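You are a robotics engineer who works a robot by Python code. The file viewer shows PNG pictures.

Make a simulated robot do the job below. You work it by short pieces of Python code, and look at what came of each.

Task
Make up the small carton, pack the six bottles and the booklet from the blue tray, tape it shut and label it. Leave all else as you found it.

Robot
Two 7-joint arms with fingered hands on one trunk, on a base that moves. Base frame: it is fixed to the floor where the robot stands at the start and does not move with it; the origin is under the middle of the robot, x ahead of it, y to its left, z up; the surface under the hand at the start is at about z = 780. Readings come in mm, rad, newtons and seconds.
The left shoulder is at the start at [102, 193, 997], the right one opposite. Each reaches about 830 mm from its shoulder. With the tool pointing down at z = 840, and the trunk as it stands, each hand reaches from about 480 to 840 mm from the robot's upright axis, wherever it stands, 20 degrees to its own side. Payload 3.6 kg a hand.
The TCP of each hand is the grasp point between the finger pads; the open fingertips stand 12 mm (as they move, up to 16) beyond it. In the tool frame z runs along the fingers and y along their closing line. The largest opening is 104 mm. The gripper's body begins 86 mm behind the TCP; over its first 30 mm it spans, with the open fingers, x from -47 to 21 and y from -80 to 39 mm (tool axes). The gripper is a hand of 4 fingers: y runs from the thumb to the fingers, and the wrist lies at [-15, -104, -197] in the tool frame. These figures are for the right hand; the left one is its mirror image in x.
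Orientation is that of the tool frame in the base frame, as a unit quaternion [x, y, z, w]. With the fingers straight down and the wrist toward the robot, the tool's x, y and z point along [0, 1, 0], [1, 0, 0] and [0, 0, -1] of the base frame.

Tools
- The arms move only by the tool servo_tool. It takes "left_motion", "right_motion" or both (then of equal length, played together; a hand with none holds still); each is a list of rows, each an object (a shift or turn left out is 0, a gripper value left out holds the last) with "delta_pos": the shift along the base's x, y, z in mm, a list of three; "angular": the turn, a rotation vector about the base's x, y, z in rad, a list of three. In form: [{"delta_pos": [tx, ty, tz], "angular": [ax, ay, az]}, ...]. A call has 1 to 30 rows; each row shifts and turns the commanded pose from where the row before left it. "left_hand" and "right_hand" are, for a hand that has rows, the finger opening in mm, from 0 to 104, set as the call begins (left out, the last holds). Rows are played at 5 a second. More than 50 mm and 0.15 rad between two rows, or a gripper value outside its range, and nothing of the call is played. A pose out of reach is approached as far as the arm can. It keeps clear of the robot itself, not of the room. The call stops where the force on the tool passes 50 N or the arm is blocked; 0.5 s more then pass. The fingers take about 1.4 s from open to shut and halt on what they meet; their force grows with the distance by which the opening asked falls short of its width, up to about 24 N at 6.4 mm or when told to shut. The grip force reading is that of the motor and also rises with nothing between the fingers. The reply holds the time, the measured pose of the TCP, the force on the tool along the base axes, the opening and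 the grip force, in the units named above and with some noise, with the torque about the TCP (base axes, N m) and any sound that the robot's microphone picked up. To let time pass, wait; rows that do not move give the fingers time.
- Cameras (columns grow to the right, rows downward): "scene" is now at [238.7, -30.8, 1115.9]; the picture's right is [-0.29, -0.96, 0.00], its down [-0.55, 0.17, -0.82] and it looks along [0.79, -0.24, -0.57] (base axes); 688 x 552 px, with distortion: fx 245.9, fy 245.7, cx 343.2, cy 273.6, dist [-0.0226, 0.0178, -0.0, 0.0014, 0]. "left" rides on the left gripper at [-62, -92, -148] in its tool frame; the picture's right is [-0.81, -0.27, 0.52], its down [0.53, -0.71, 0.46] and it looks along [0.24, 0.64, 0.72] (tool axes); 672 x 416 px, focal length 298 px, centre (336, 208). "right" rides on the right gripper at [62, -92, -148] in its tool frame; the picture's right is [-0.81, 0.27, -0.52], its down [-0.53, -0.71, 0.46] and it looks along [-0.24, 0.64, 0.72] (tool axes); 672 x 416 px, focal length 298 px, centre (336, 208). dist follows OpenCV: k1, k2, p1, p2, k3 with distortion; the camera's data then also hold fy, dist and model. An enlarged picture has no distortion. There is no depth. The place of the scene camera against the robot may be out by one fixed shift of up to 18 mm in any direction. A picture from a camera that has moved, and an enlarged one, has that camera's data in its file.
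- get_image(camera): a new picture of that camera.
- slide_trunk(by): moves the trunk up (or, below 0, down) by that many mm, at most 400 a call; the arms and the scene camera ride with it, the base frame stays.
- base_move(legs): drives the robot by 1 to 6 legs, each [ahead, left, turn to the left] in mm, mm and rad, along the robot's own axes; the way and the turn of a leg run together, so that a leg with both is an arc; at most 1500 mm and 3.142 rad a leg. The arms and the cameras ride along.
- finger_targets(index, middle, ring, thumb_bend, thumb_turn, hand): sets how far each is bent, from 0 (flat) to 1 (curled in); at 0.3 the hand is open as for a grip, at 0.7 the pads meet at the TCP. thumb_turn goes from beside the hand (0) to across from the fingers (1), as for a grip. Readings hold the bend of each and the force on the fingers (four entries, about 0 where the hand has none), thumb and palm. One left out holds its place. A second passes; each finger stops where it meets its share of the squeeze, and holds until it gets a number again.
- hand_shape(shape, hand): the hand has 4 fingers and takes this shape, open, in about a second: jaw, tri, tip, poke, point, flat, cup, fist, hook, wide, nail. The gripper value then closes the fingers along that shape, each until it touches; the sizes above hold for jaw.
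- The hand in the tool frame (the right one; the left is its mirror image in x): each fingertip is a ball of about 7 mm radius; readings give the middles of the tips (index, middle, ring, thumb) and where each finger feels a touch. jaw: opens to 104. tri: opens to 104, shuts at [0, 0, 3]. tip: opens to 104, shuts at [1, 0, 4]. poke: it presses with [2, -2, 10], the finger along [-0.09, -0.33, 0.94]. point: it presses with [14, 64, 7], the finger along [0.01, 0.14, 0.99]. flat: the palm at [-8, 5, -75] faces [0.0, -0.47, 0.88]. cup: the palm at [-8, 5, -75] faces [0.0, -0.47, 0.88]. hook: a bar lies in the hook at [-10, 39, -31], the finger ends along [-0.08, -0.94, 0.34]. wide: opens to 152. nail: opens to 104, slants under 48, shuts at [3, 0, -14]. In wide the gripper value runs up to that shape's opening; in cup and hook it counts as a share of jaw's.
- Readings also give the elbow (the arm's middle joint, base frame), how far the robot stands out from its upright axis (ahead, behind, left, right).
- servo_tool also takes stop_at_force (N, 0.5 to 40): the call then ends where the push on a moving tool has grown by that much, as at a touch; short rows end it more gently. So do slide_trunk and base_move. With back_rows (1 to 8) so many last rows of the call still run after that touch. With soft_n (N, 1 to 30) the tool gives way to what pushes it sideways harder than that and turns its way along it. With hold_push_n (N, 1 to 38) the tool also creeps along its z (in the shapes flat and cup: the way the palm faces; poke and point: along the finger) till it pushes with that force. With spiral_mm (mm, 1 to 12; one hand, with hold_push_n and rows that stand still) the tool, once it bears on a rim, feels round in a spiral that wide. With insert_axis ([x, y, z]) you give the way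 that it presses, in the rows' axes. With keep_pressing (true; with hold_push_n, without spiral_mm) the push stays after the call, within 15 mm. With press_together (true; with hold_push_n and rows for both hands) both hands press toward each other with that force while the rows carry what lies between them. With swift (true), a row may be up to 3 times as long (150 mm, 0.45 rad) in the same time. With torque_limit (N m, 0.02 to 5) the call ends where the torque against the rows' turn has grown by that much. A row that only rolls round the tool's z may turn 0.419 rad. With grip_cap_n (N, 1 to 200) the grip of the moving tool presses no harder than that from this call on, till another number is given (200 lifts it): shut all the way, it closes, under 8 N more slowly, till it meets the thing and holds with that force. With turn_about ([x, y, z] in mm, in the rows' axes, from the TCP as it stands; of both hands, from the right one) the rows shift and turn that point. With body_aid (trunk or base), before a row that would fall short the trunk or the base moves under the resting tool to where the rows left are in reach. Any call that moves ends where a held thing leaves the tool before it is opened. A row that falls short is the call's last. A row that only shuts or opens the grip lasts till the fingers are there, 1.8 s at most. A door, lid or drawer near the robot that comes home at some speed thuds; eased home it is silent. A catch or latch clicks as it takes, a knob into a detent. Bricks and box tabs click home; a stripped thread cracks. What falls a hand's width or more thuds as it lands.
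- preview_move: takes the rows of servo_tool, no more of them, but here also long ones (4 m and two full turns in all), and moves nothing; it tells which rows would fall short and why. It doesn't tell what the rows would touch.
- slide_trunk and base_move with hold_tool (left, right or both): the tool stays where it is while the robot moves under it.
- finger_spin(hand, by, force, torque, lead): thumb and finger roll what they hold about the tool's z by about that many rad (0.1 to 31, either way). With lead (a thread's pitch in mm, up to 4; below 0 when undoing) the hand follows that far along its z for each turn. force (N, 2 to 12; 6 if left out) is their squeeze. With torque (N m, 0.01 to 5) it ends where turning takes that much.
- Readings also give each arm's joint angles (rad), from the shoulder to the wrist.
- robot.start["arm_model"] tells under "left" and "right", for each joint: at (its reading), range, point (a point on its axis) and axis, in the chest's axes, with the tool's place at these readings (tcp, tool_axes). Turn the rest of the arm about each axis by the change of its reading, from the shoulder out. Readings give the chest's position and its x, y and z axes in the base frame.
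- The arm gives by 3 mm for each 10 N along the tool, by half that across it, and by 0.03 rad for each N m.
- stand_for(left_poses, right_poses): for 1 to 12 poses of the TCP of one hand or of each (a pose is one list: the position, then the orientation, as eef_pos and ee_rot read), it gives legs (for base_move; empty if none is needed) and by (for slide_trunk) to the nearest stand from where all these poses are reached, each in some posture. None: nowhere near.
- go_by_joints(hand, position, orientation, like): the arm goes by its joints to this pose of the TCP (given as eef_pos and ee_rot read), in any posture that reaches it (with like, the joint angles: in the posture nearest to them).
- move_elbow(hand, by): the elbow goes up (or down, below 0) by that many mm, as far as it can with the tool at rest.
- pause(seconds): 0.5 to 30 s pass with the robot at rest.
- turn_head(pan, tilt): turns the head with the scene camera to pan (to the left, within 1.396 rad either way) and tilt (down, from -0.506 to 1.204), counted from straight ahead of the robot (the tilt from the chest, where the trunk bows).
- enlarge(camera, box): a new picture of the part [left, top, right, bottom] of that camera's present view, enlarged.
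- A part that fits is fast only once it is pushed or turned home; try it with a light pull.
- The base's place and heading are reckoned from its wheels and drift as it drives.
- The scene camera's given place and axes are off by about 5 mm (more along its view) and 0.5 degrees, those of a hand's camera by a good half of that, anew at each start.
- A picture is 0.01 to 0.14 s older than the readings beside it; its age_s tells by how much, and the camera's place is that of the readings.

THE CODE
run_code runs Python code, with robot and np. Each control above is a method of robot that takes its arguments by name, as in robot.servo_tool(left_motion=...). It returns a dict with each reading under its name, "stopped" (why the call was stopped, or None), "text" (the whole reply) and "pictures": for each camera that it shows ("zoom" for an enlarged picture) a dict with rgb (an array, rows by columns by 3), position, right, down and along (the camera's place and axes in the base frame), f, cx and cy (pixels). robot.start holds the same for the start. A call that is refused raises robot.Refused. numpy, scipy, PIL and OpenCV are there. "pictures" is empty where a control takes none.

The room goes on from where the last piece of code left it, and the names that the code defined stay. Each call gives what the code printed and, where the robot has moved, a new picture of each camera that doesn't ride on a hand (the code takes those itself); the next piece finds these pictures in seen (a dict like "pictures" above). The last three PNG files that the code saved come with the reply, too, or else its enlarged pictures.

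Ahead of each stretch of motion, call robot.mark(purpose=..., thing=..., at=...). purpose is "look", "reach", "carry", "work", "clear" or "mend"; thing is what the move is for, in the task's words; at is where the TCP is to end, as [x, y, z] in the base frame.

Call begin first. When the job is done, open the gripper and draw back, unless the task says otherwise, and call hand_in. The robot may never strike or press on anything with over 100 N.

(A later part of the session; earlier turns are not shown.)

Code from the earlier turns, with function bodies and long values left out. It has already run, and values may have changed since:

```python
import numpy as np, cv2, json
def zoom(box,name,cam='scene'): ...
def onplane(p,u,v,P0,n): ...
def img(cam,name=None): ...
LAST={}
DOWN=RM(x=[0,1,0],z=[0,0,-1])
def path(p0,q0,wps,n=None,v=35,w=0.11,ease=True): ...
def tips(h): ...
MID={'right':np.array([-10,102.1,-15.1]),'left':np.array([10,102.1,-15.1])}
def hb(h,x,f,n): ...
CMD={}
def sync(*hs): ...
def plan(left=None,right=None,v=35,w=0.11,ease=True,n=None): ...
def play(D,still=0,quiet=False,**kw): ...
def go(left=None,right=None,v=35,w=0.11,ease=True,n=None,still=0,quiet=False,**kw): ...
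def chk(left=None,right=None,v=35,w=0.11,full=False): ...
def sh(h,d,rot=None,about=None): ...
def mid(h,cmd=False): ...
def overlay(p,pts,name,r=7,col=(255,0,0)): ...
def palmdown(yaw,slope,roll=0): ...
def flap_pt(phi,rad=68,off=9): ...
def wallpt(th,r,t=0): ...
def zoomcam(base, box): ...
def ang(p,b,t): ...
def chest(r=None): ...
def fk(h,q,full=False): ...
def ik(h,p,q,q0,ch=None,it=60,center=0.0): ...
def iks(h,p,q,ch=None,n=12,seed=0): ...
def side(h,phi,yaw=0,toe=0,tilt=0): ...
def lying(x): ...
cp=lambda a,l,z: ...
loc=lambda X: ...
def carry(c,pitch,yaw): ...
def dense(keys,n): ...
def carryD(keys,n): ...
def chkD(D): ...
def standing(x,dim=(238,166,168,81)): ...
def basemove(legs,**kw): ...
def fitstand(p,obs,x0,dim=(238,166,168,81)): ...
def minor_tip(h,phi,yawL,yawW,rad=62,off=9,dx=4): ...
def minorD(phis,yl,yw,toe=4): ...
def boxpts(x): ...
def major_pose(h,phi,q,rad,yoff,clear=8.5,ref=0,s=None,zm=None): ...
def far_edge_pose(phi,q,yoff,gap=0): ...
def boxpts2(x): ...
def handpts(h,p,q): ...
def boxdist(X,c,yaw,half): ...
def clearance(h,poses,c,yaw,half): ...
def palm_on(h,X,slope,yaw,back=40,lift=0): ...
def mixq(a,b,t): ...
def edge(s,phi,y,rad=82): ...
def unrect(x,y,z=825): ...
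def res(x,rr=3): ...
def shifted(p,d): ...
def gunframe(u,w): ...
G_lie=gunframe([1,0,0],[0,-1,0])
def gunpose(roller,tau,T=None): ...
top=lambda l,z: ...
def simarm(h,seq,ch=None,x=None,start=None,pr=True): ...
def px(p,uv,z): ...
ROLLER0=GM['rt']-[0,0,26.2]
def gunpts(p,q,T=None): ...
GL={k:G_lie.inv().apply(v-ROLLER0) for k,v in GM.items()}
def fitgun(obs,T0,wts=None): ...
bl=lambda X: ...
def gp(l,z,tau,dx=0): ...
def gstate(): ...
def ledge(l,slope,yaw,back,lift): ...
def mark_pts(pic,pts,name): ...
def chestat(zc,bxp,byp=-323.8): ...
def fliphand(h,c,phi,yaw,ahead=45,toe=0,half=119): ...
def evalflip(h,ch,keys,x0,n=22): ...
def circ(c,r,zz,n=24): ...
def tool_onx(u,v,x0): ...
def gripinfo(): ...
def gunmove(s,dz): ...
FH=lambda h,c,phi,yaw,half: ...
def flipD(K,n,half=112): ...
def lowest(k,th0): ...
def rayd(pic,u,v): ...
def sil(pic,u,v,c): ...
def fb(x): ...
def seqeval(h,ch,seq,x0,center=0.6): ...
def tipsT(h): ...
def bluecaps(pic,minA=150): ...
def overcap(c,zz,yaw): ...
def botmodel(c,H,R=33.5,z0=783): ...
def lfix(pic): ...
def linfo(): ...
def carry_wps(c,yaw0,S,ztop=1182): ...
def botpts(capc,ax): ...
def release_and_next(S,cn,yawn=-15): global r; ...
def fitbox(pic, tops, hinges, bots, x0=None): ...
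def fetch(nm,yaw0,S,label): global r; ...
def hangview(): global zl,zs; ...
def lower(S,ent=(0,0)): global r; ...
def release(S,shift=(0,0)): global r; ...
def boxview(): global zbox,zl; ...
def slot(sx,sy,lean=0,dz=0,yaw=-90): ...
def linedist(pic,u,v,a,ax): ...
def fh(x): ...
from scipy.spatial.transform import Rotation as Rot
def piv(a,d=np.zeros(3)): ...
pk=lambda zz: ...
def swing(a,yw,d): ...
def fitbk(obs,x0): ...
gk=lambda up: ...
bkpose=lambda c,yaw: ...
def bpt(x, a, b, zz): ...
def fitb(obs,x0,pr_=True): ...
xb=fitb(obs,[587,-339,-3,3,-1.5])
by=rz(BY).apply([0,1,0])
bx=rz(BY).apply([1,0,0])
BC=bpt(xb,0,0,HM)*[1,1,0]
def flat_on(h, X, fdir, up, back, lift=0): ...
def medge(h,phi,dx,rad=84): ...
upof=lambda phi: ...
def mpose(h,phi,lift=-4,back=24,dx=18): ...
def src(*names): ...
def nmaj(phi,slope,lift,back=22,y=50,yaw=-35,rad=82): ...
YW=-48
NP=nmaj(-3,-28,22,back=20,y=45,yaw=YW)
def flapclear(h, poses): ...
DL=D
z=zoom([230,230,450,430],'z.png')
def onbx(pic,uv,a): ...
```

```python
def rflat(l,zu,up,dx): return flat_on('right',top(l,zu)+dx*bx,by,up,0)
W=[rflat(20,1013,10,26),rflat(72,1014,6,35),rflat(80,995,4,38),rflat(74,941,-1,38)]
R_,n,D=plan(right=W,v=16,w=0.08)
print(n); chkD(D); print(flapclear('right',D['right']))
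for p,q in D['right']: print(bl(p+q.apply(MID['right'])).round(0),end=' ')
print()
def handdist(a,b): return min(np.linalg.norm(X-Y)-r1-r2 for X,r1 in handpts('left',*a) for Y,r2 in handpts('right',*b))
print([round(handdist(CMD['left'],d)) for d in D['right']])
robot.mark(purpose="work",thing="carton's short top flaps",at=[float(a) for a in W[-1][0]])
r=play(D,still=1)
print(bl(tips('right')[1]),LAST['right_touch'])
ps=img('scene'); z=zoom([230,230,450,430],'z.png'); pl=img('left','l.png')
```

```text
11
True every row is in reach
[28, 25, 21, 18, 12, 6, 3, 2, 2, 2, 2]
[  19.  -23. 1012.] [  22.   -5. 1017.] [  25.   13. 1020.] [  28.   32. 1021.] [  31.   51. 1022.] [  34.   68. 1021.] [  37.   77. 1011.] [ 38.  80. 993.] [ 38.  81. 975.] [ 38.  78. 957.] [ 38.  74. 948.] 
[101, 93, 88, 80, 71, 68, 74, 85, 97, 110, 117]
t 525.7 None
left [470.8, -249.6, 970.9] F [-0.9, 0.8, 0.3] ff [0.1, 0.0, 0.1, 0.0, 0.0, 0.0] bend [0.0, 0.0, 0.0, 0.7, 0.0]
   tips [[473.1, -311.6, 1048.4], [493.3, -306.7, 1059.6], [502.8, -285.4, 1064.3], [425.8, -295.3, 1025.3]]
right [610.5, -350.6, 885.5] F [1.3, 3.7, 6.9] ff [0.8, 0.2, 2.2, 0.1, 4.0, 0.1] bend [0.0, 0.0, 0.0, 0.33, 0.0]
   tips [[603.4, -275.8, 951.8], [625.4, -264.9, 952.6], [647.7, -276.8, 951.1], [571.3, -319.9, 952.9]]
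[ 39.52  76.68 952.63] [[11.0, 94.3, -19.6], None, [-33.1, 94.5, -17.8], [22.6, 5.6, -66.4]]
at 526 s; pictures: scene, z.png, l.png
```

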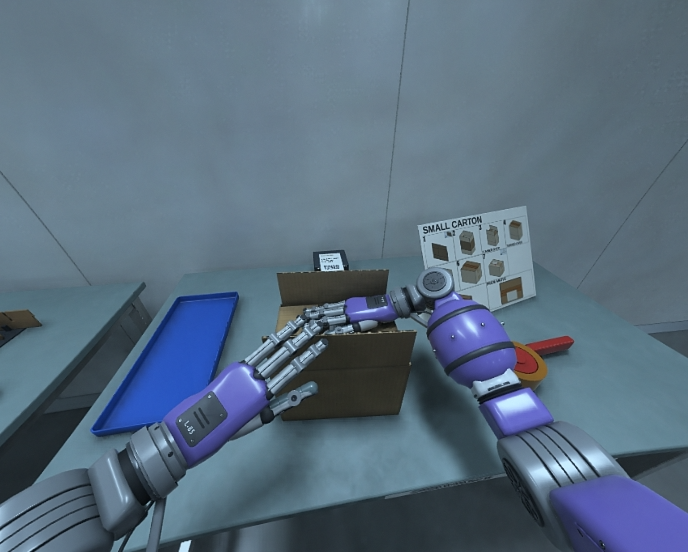

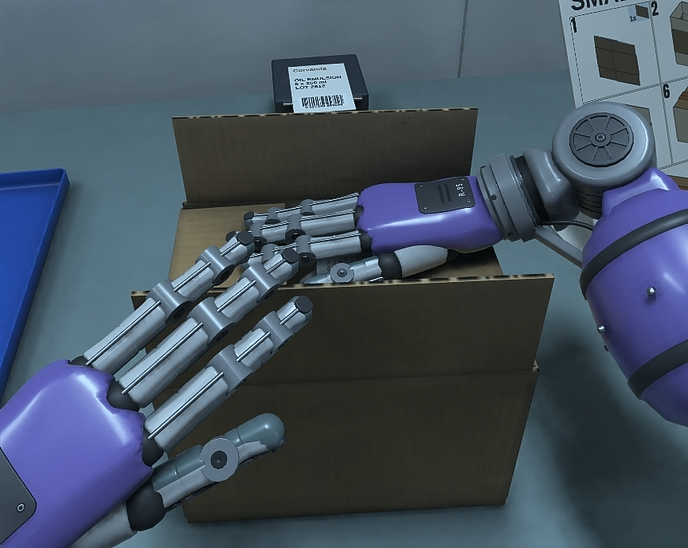

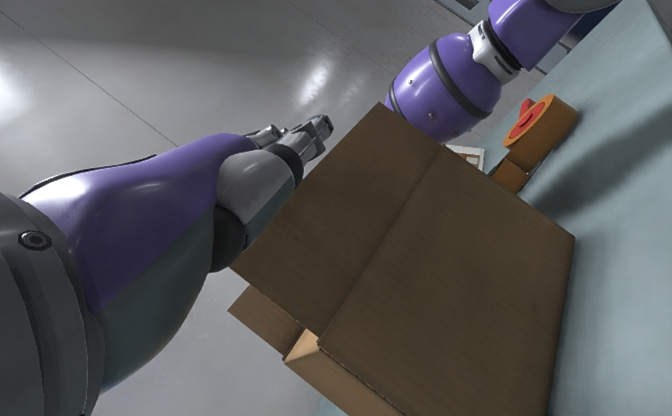

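```python
obs=[(z,(-82,117,249),(131,292),1),(z,(-82,-117,249),(553,275),1),(z,(82,117,249),(173,117),1),(z,(82,-117,249),(478,108),1),(z,(-83,-119,165),(538,368),1),(z,(-83,119,0),(188,521),1),(z,(-83,-119,0),(504,503),1)]
x2=fitb(obs,xb[:5])
for a in(-82,0,82): print(bl(bpt(x2,a,0,166.5)).round(1), bl(bpt(xb,a,0,166.5)).round(1))
print(xb)
```

```text
[ 586.8 -340.9   -2.8    2.3    0.4    0.     0.     0.2]
[[-1.3, -1.2], [1.6, -1.4], [-2.5, 2.4], [2.8, 2.2], [-0.7, -0.2], [0.4, -1.0], [-0.3, -0.7]]
[-76.4  -4.1 947.6] [-82.   -2.8 946.5]
[  5.6  -1.  947.1] [ -0.1  -0.  948.6]
[ 87.5   2.1 946.5] [ 81.9   2.8 950.6]
[ 586.56 -339.88   -2.68    1.95   -1.45   -1.94   -0.31    4.57]
at 526 s; pictures: none, as the robot has not moved
```

```python
BC=BC+6.5*bx-1*by; ZM=947.5
keys=dense([[-6,-28,21],[0,-28,3],[14,-25,-4],[30,-20,-5],[45,-13,-5],[58,-8,-5]],16)
S=[nmaj(a,b,c,back=22,y=45,yaw=YW) for a,b,c in keys]
print([round(handdist(s,CMD['right'])) for s in S]); chkD({'left':S})
robot.mark(purpose="work",thing="carton's near long top flap",at=[float(a) for a in S[-1][0]])
r=play({'left':S[:8]},stop_at_force=14)
print(LAST['left_touch'])
z=zoom([230,230,450,430],'z.png'); pl=img('left','l.png')
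```

```text
[111, 103, 96, 90, 84, 77, 72, 66, 60, 54, 48, 43, 38, 32, 27, 25]
True every row is in reach
t 528.8 None
left [518.6, -254.0, 946.0] F [-4.3, 2.2, 3.7] ff [5.1, 0.4, 0.0, 0.0, 0.1, 0.0] bend [0.0, 0.0, 0.0, 0.7, 0.0]
   tips [[523.2, -317.3, 1027.4], [547.4, -310.4, 1033.3], [557.2, -289.1, 1037.2], [477.6, -299.2, 1003.8]]
right [610.0, -352.2, 884.6] F [1.7, 0.1, 5.2] ff [1.7, 1.2, 0.3, 0.1, 1.7, 0.0] bend [0.0, 0.0, 0.0, 0.7, 0.0]
   tips [[603.3, -277.9, 951.3], [625.6, -267.8, 950.5], [647.4, -279.0, 950.8], [572.6, -321.2, 952.9]]
[[-11.3, 99.5, -23.8], [7.4, 84.6, -34.8], None, None]
at 529 s; pictures: scene, z.png, l.png
```

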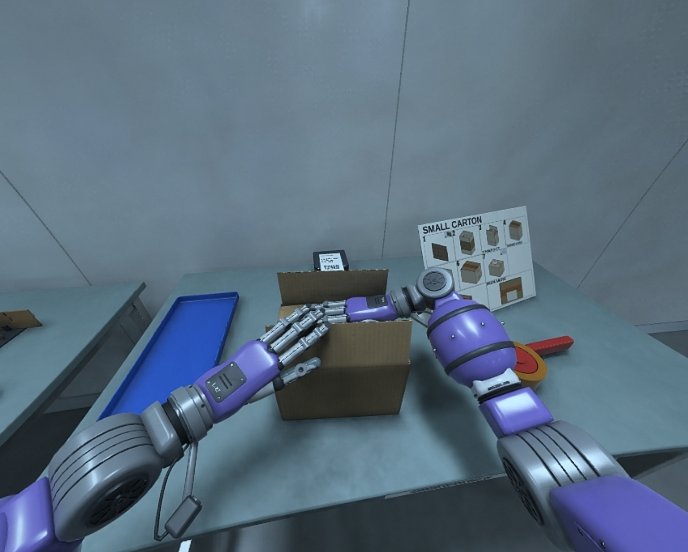

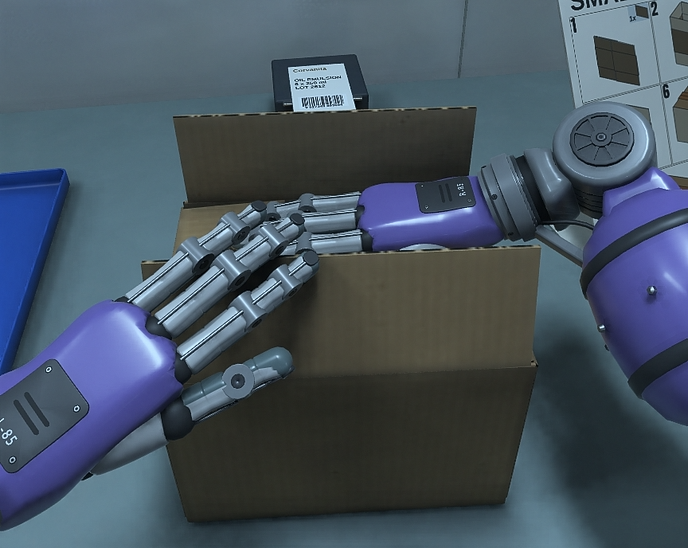

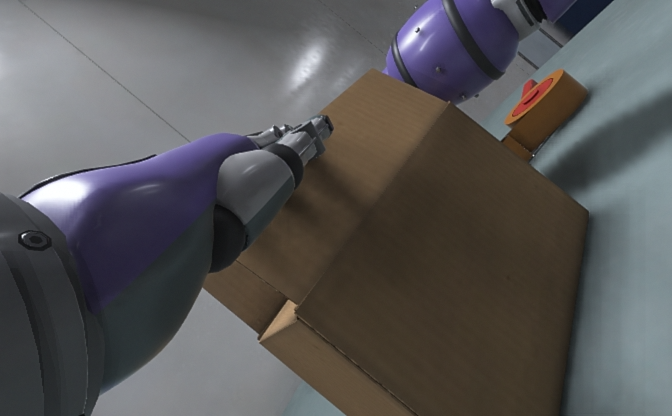

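```python
r=play({'left':S[8:]},stop_at_force=14)
print(LAST['left_touch'],LAST['right_touch'])
z=zoom([230,230,450,430],'z.png'); pl=img('left','l.png')
```

```text
t 530.9 None
left [539.8, -255.3, 922.5] F [-1.6, -1.9, 5.0] ff [4.7, 0.0, 0.0, 0.0, 0.0, 0.1] bend [0.01, 0.0, 0.0, 0.7, 0.0]
   tips [[568.2, -318.7, 994.1], [590.9, -313.6, 998.1], [601.1, -291.3, 999.8], [515.4, -301.1, 988.6]]
right [607.9, -352.2, 884.4] F [0.0, -0.3, 4.6] ff [1.7, 1.3, 0.0, 0.1, 1.6, 0.1] bend [0.0, 0.0, 0.0, 0.32, 0.0]
   tips [[599.9, -277.4, 950.1], [623.3, -266.8, 950.1], [643.8, -278.0, 951.1], [570.0, -321.5, 952.5]]
[[-8.3, 95.8, -19.7], None, None, None] [[11.8, 93.9, -18.7], [-10.5, 103.0, -14.6], None, [22.8, 5.5, -65.2]]
at 531 s; pictures: scene, z.png, l.png
```

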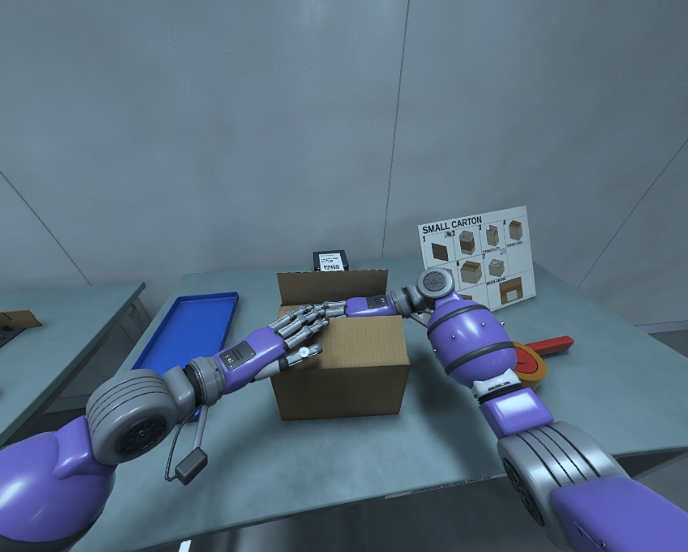

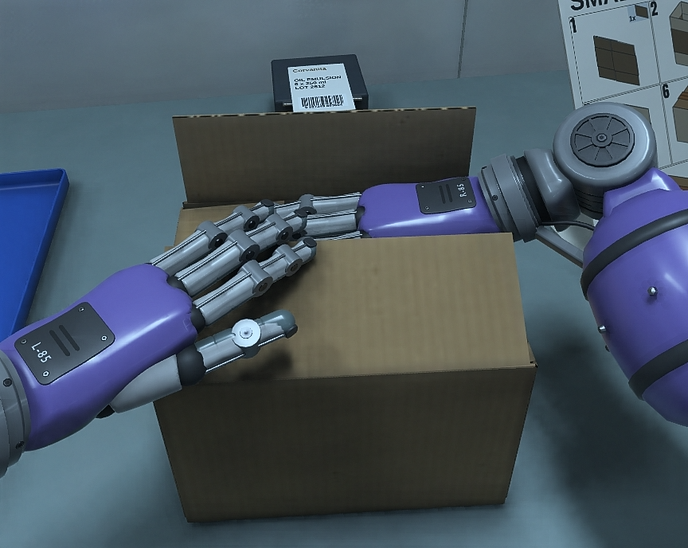

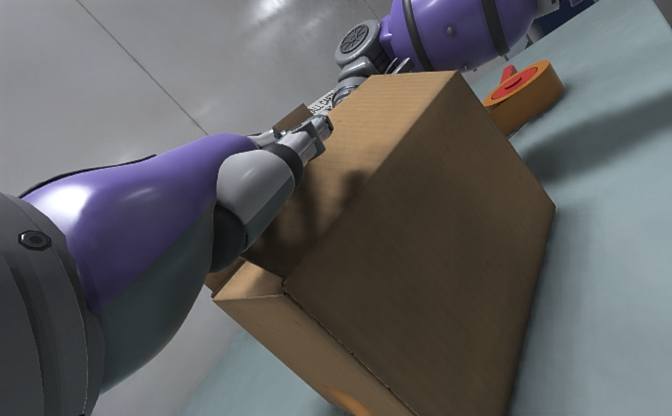

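```python
def fmaj(phi,slope,lift,back=30,y=-50,yaw=42,rad=82): return palm_on('right',edge(-1,phi,y,rad),slope,yaw,back=back,lift=lift)
def ltip(a,l,zu,slope,yaw=YW): return palm_on('left',top(l,zu)+a*bx,slope,yaw,back=0,lift=0)
FP=fmaj(-4,25,20)
W1=[rflat(55,952,2,38),rflat(-60,955,3,39),rflat(-110,962,5,39)]
d1=path(*CMD['right'],W1,v=30,w=0.1,ease=False)
w=palm_on('right',top(-120,1040)+55*bx,2,75,back=0)
w2=palm_on('right',top(-70,1062)+85*bx,16,52,back=0)
d2=path(*d1[-1],[w,w2,FP],v=30,w=0.1,ease=False)
dR=d1+d2; print(len(d1),len(d2))
LE=ltip(-21,32,944.5,4)
dl=path(*CMD['left'],[LE],n=len(d2))
dL=[CMD['left']]*len(d1)+dl
D={'left':dL,'right':dR}; chkD(D)
def farclear(h,poses):
    out=[]
    for p,q in poses:
        out.append(round(min(np.linalg.norm([max(abs(b[0]-85)-2,0),max(abs(b[1])-119,0),max(b[2]-1031,0)])-r_ for b,r_ in[(bl(X),r_) for X,r_ in handpts(h,p,q)])))
    return out
print(farclear('right',dR)); print([round(handdist(a,b)) for a,b in zip(dL,dR)])
for p,q in dR: print(bl(p+q.apply(MID['right'])).round(0),end=' ')
print([bl(X).round(0).tolist() for X,r_ in handpts('left',*LE)])
print([bl(X).round(0).tolist() for X,r_ in handpts('right',*FP)])
```

```text
7 10
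True every row is in reach
[9, 10, 11, 11, 14, 14, 14, 12, 11, 17, 22, 25, 29, 30, 27, 23, 17]
[24, 26, 41, 61, 82, 106, 130, 136, 146, 155, 159, 159, 157, 154, 151, 147, 140]
[ 38.  48. 959.] [ 39.  23. 960.] [ 39.  -3. 961.] [ 39. -30. 961.] [ 39. -57. 962.] [ 39. -83. 965.] [  39. -111.  969.] [  44. -117. 1003.] [  50. -119. 1031.] [  56. -120. 1048.] [  63. -117. 1058.] [  70. -107. 1065.] [  76.  -93. 1070.] [  83.  -78. 1071.] [  90.  -65. 1066.] [ 103.  -48. 1057.] [ 119.  -30. 1044.] [[-45.0, 25.0, 954.0], [-20.0, 32.0, 952.0], [-11.0, 54.0, 951.0], [-97.0, 39.0, 958.0], [-69.0, 55.0, 956.0], [-50.0, 65.0, 955.0], [-39.0, 82.0, 954.0], [-95.0, 85.0, 968.0], [-67.0, 110.0, 966.0], [-120.0, 82.0, 964.0], [-132.0, 111.0, 973.0], [-99.0, 141.0, 975.0], [-138.0, 172.0, 993.0], [-193.0, 234.0, 1022.0], [-230.0, 158.0, 987.0]]
[[98.0, -20.0, 1054.0], [120.0, -30.0, 1044.0], [126.0, -53.0, 1041.0], [50.0, -29.0, 1078.0], [74.0, -48.0, 1067.0], [90.0, -60.0, 1059.0], [98.0, -77.0, 1056.0], [51.0, -74.0, 1089.0], [74.0, -103.0, 1078.0], [26.0, -70.0, 1094.0], [15.0, -97.0, 1107.0], [45.0, -131.0, 1099.0], [11.0, -157.0, 1131.0], [-35.0, -213.0, 1180.0], [-75.0, -133.0, 1157.0]]
at 531 s; pictures: scene
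```

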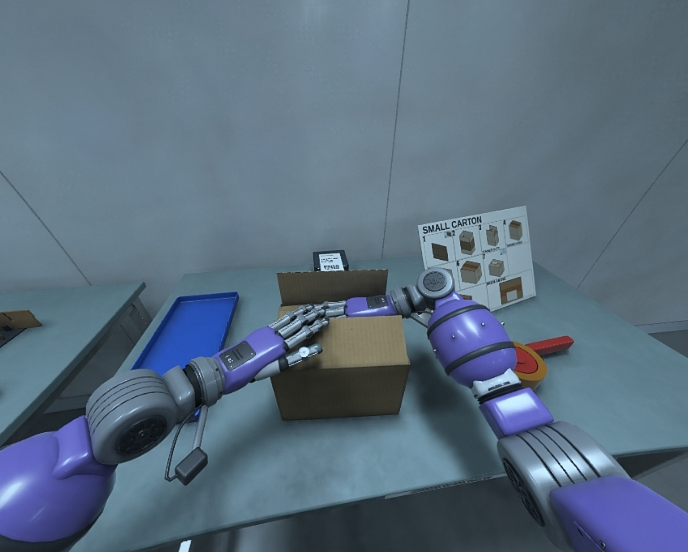

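```python
robot.mark(purpose="work",thing="carton's long top flaps",at=[float(a) for a in FP[0]])
r=play(D)
print(LAST['left_touch'],bl(tips('left')[1]))
z=zoom([230,230,450,430],'z.png'); pl=img('left','l.png'); pr=img('right','r.png')
```

```text
t 534.8 None
left [505.7, -249.8, 891.5] F [3.0, 0.8, 5.0] ff [0.5, 2.5, 1.5, 0.0, 0.0, 0.0] bend [0.03, 0.0, 0.0, 0.7, 0.0]
   tips [[547.0, -312.5, 955.0], [570.9, -307.8, 954.2], [581.6, -286.5, 954.9], [495.3, -296.1, 960.9]]
right [614.3, -421.0, 1014.9] F [0.6, 0.6, 0.1] ff [0.0, 0.0, 0.0, 0.0, 0.1, 0.0] bend [0.0, 0.0, 0.0, 0.32, 0.0]
   tips [[687.8, -366.1, 1054.6], [709.1, -376.4, 1044.5], [714.3, -399.1, 1042.5], [639.1, -372.5, 1078.9]]
[[-10.6, 90.7, -17.0], [9.7, 103.0, -13.1], [31.4, 95.5, -18.8], None] [-19.49  32.28 954.25]
at 535 s; pictures: scene, z.png, l.png, r.png
```

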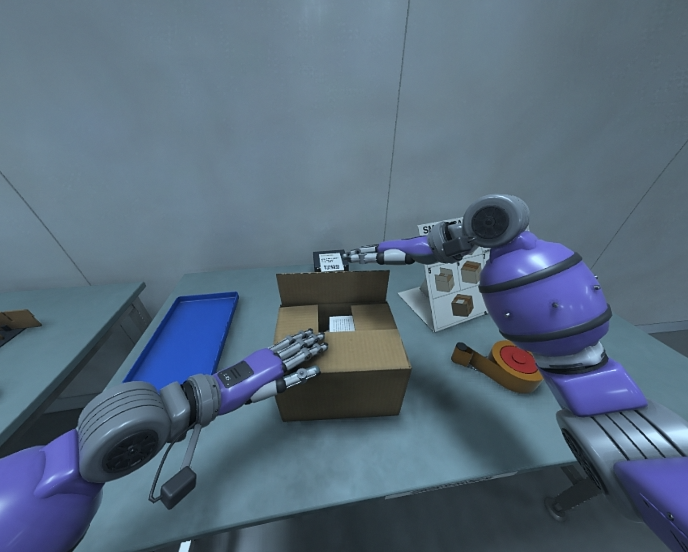

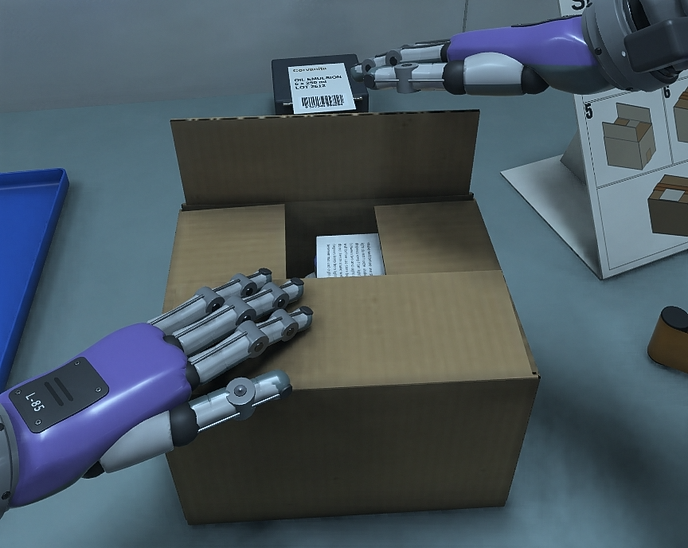

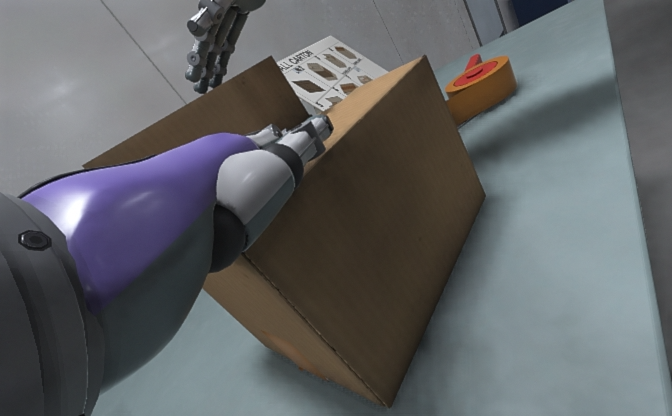

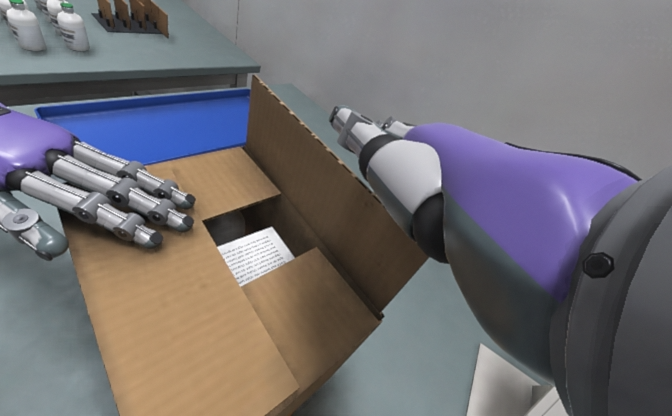

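```python
BC=BC-6.5*bx+1*by; ZM=949.5
keys=dense([[-8,25,18],[-1,25,2],[14,25,-5],[32,22,-5],[52,18,-5],[72,11,-5],[90,4,-3]],20)
S=[fmaj(a,b,c) for a,b,c in keys]
LE2=ltip(-24,33,945.5,4)
dL=path(*CMD['left'],[LE2],n=6); dL=dL+[dL[-1]]*(20-6)
D={'left':dL,'right':S}; chkD(D); print([round(handdist(a,b)) for a,b in zip(dL,S)])
robot.mark(purpose="work",thing="carton's far long top flap",at=[float(a) for a in S[-1][0]])
r=play({h:D[h][:13] for h in D},stop_at_force=14)
print(LAST['left_touch'],LAST['right_touch'])
z=zoom([230,230,450,430],'z.png'); pl=img('left','l.png'); pr=img('right','r.png')
```

```text
True every row is in reach
[135, 130, 125, 121, 117, 112, 108, 103, 97, 90, 83, 75, 68, 61, 55, 49, 44, 41, 39, 38]
t 539.4 None
left [495.0, -246.4, 892.3] F [0.8, -0.3, 3.6] ff [0.1, 0.9, 2.6, 0.0, 0.0, 0.1] bend [0.0, 0.0, 0.0, 0.7, 0.0]
   tips [[535.9, -311.2, 957.0], [561.3, -304.8, 955.0], [571.1, -283.3, 955.4], [484.4, -293.2, 961.3]]
right [533.3, -415.4, 959.4] F [-0.6, -1.2, 7.0] ff [0.0, 3.9, 1.9, 0.1, 0.1, 0.0] bend [0.0, 0.0, 0.0, 0.32, 0.0]
   tips [[600.7, -361.4, 1009.5], [622.0, -371.5, 1002.0], [628.9, -395.1, 1000.7], [549.1, -367.7, 1026.7]]
[None, [10.9, 103.6, -13.6], [33.0, 95.6, -19.4], None] [None, [-8.6, 89.7, -25.7], [-30.7, 73.5, -35.9], None]
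at 540 s; pictures: scene, z.png, l.png, r.png
```

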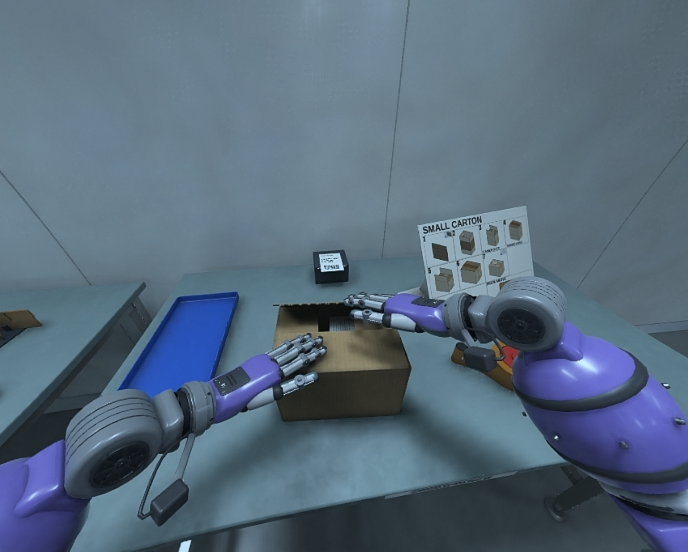

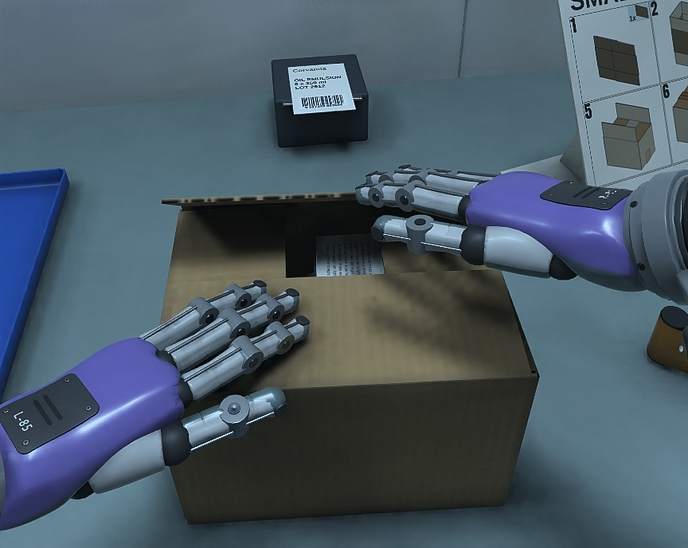

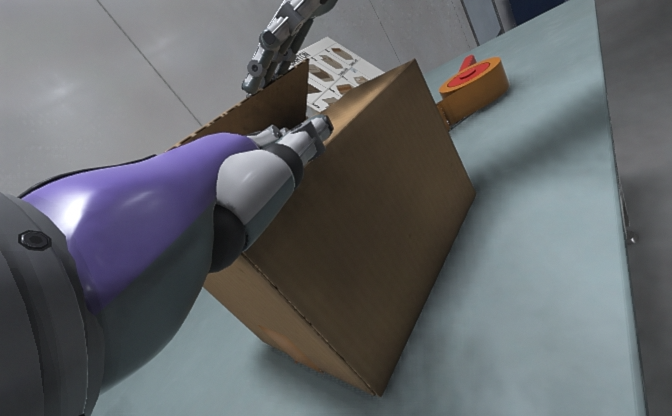

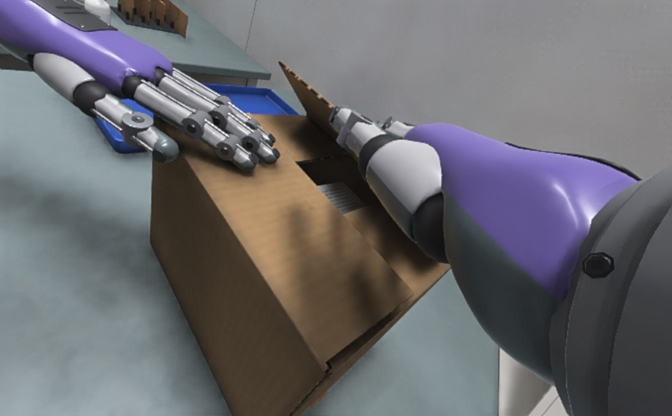

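```python
r=play({h:D[h][13:] for h in D},stop_at_force=14)
print(LAST['left_touch'],LAST['right_touch'])
z=zoom([250,280,430,430],'z.png'); pl=img('left','l.png'); pr=img('right','r.png')
```

```text
t 542.8 None
left [495.0, -246.4, 892.4] F [1.3, 0.2, 4.3] ff [0.0, 2.5, 1.4, 0.1, 0.0, 0.0] bend [0.0, 0.0, 0.0, 0.7, 0.0]
   tips [[535.9, -311.1, 957.2], [561.4, -303.4, 954.8], [571.1, -283.2, 955.6], [484.4, -293.1, 961.5]]
right [527.9, -415.2, 892.5] F [0.1, 1.0, 5.3] ff [0.0, 2.0, 2.9, 0.1, 0.1, 0.0] bend [0.0, 0.0, 0.01, 0.32, 0.0]
   tips [[581.0, -360.5, 956.9], [603.6, -370.3, 954.7], [609.5, -394.1, 953.9], [526.9, -366.5, 961.0]]
[None, [10.8, 103.4, -12.5], [32.5, 95.4, -18.8], None] [None, [-11.9, 102.5, -14.3], [-32.0, 95.0, -18.5], None]
at 543 s; pictures: scene, z.png, l.png, r.png
```

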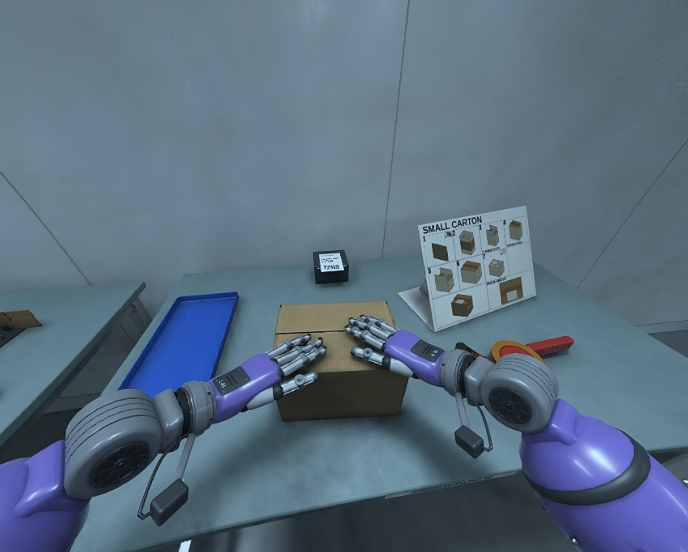

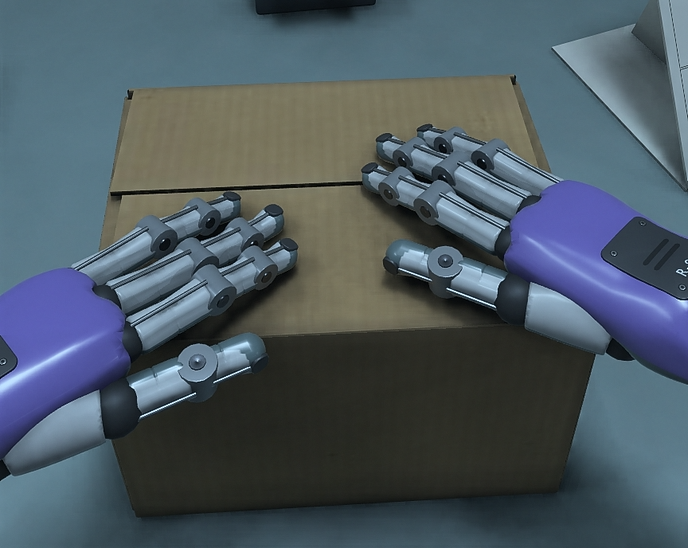

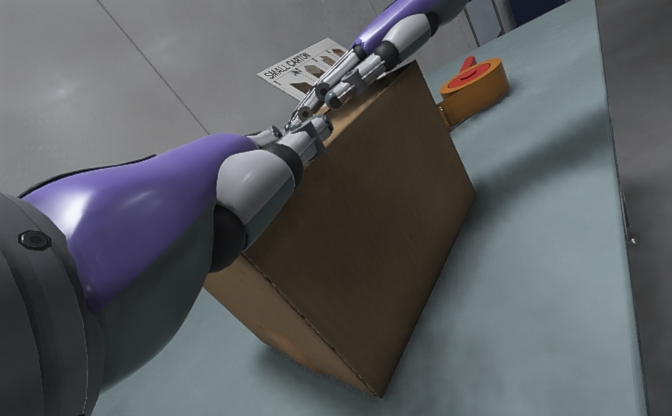

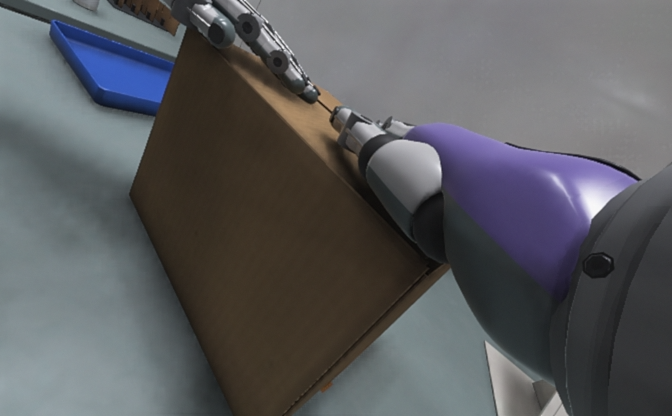

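```python
LH=ltip(27,50,942,1.5)
W=[ltip(-4,42,947.5,3),ltip(20,48,946.5,2),LH]
R_,n,D=plan(left=W,v=10,w=0.05); print(n); chkD(D)
print([round(handdist(a,CMD['right'])) for a in D['left']])
robot.mark(purpose="work",thing="carton's long top flaps",at=[float(a) for a in LH[0]])
r=play(D,still=1,stop_at_force=16)
print(LAST['left_touch'],LAST['right_touch'],[bl(t).round(0) for t in tips('left')])
z=zoom([250,280,430,430],'z.png'); zg=zoom([440,320,590,410],'zg.png')
```

```text
7
True every row is in reach
[41, 44, 45, 44, 44, 46, 47]
t 546.1 None
left [546.1, -233.6, 887.2] F [-3.4, -0.7, 6.3] ff [1.6, 0.4, 0.0, 0.0, 5.1, 0.0] bend [0.0, 0.0, 0.0, 0.32, 0.0]
   tips [[583.9, -297.7, 955.3], [609.7, -292.6, 955.5], [620.8, -269.0, 956.3], [531.9, -282.0, 956.0]]
right [526.3, -416.0, 891.8] F [0.3, -0.9, 4.1] ff [0.8, 1.6, 1.1, 0.0, 0.0, 0.1] bend [0.0, 0.0, 0.0, 0.32, 0.0]
   tips [[579.3, -361.5, 955.4], [602.7, -371.8, 954.4], [609.0, -393.3, 953.8], [525.8, -367.2, 960.2]]
[[-11.4, 95.2, -21.0], [11.3, 104.3, -15.7], None, [-21.9, 5.1, -66.0]] [[10.8, 94.4, -18.9], [-11.3, 104.7, -14.7], [-32.8, 94.6, -18.7], None] [array([ -0.,  42., 955.]), array([ 25.,  48., 955.]), array([ 35.,  72., 956.]), array([-53.,  55., 956.])]
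at 546 s; pictures: scene, z.png, zg.png
```

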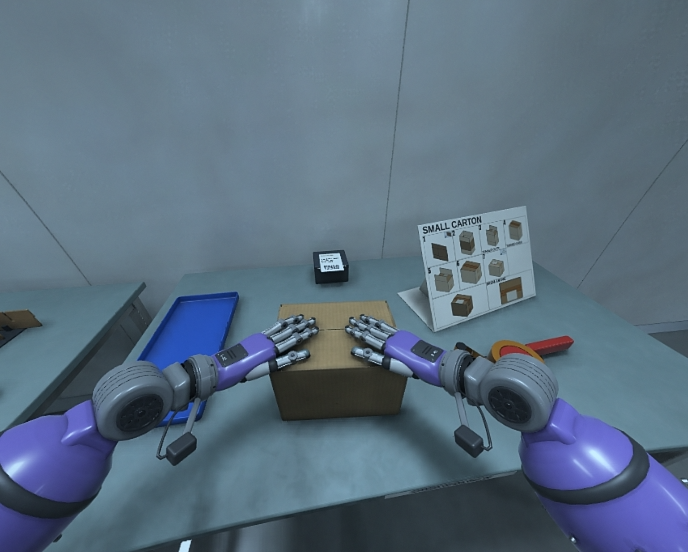

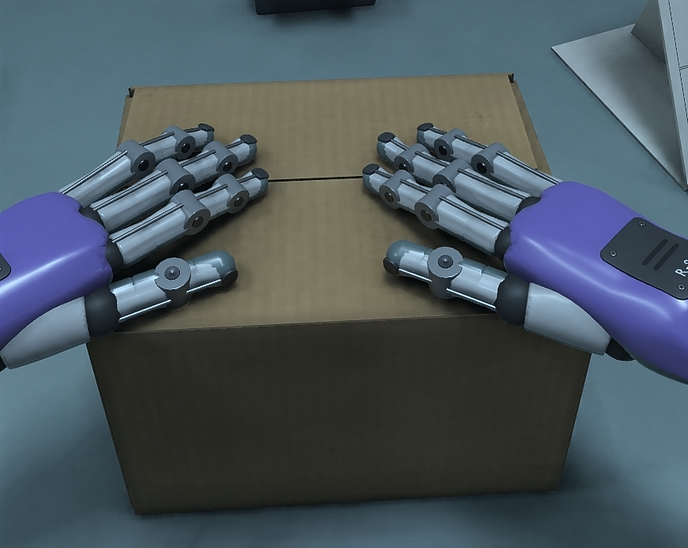

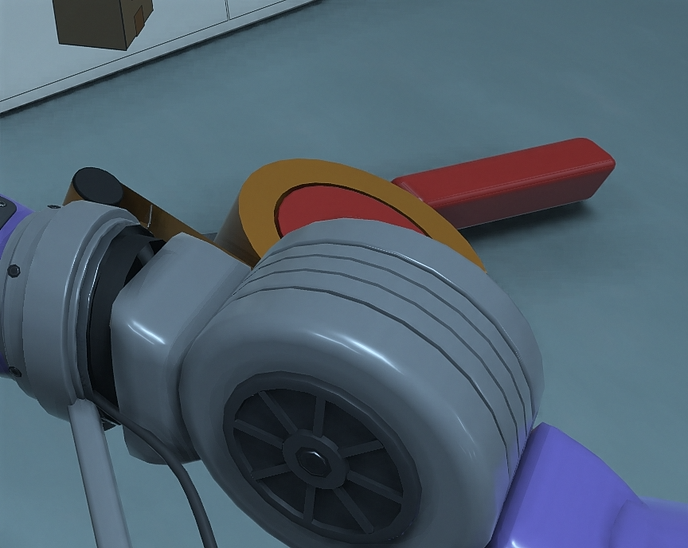

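```python
print('GL',{k:np.round(v,1).tolist() for k,v in GL.items()})
print('ROLLER0',ROLLER0,'G_lie',G_lie.as_matrix().round(3))
for nm in('TG','TGc'):
    T=globals()[nm]; print(nm,T[0].round(1),'\n',T[1].as_matrix().round(2))
    p=ROLLER0+G_lie.apply(T[0]); q=G_lie*T[1]; print('  lying',p.round(1),'x',q.apply([1,0,0]).round(2),'y',q.apply([0,1,0]).round(2),'z',q.apply([0,0,1]).round(2))
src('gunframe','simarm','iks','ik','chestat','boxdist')
import types
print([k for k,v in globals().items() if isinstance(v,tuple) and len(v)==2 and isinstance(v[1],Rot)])
print(DOWN.as_matrix())
```

```text
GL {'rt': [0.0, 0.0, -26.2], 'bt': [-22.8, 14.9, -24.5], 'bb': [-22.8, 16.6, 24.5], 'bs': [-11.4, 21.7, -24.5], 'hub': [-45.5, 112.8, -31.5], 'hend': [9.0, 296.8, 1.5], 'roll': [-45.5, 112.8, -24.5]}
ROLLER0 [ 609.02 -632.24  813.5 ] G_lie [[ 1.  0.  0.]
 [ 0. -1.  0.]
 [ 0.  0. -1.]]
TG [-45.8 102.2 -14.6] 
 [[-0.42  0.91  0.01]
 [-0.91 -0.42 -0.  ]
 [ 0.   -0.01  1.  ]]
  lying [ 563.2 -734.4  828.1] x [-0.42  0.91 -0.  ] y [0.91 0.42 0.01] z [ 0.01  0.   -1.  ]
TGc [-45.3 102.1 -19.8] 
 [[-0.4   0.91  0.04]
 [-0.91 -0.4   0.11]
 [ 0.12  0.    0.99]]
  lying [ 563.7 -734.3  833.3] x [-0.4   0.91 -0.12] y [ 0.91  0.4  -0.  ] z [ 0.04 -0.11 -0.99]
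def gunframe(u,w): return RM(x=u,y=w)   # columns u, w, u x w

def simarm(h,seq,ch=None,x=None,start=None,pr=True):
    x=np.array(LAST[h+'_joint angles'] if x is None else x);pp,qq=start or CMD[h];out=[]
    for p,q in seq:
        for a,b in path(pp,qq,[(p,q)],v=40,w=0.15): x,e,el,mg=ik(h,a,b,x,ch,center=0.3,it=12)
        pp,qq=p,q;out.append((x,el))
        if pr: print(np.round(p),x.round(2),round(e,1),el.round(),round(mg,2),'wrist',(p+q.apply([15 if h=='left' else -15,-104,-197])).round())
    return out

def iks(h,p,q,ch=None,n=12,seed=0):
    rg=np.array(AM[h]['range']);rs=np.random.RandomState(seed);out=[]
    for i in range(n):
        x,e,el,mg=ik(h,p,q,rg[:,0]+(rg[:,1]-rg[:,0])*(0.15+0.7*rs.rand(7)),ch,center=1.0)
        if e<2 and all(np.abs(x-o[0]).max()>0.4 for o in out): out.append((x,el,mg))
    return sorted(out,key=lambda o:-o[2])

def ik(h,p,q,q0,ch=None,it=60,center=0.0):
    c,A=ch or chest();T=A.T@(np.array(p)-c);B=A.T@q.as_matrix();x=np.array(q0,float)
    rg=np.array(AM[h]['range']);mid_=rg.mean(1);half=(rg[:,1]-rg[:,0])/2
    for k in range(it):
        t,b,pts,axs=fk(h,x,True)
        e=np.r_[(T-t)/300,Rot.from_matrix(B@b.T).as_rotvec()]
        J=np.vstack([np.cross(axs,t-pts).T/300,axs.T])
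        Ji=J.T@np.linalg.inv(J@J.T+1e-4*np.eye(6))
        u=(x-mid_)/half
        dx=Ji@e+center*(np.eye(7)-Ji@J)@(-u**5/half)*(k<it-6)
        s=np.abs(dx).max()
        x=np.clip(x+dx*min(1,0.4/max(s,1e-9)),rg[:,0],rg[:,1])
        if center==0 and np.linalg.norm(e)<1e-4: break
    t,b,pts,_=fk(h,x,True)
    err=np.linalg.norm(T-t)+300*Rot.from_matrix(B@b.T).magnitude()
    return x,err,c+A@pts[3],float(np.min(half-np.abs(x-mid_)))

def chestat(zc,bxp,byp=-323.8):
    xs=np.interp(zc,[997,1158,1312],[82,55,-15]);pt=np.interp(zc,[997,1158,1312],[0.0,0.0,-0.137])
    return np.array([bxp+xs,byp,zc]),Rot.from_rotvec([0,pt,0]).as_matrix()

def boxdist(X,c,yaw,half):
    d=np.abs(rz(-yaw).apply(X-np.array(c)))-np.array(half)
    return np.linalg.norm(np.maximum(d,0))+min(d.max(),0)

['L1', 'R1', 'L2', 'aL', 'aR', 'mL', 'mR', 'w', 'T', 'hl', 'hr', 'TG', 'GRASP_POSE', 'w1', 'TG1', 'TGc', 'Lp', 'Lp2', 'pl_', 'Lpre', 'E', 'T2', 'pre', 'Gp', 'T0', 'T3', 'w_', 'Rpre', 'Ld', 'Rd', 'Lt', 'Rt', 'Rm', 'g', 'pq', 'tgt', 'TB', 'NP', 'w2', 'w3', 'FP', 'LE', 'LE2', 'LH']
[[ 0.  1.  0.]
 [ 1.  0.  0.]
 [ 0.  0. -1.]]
at 546 s; pictures: none, as the robot has not moved
```

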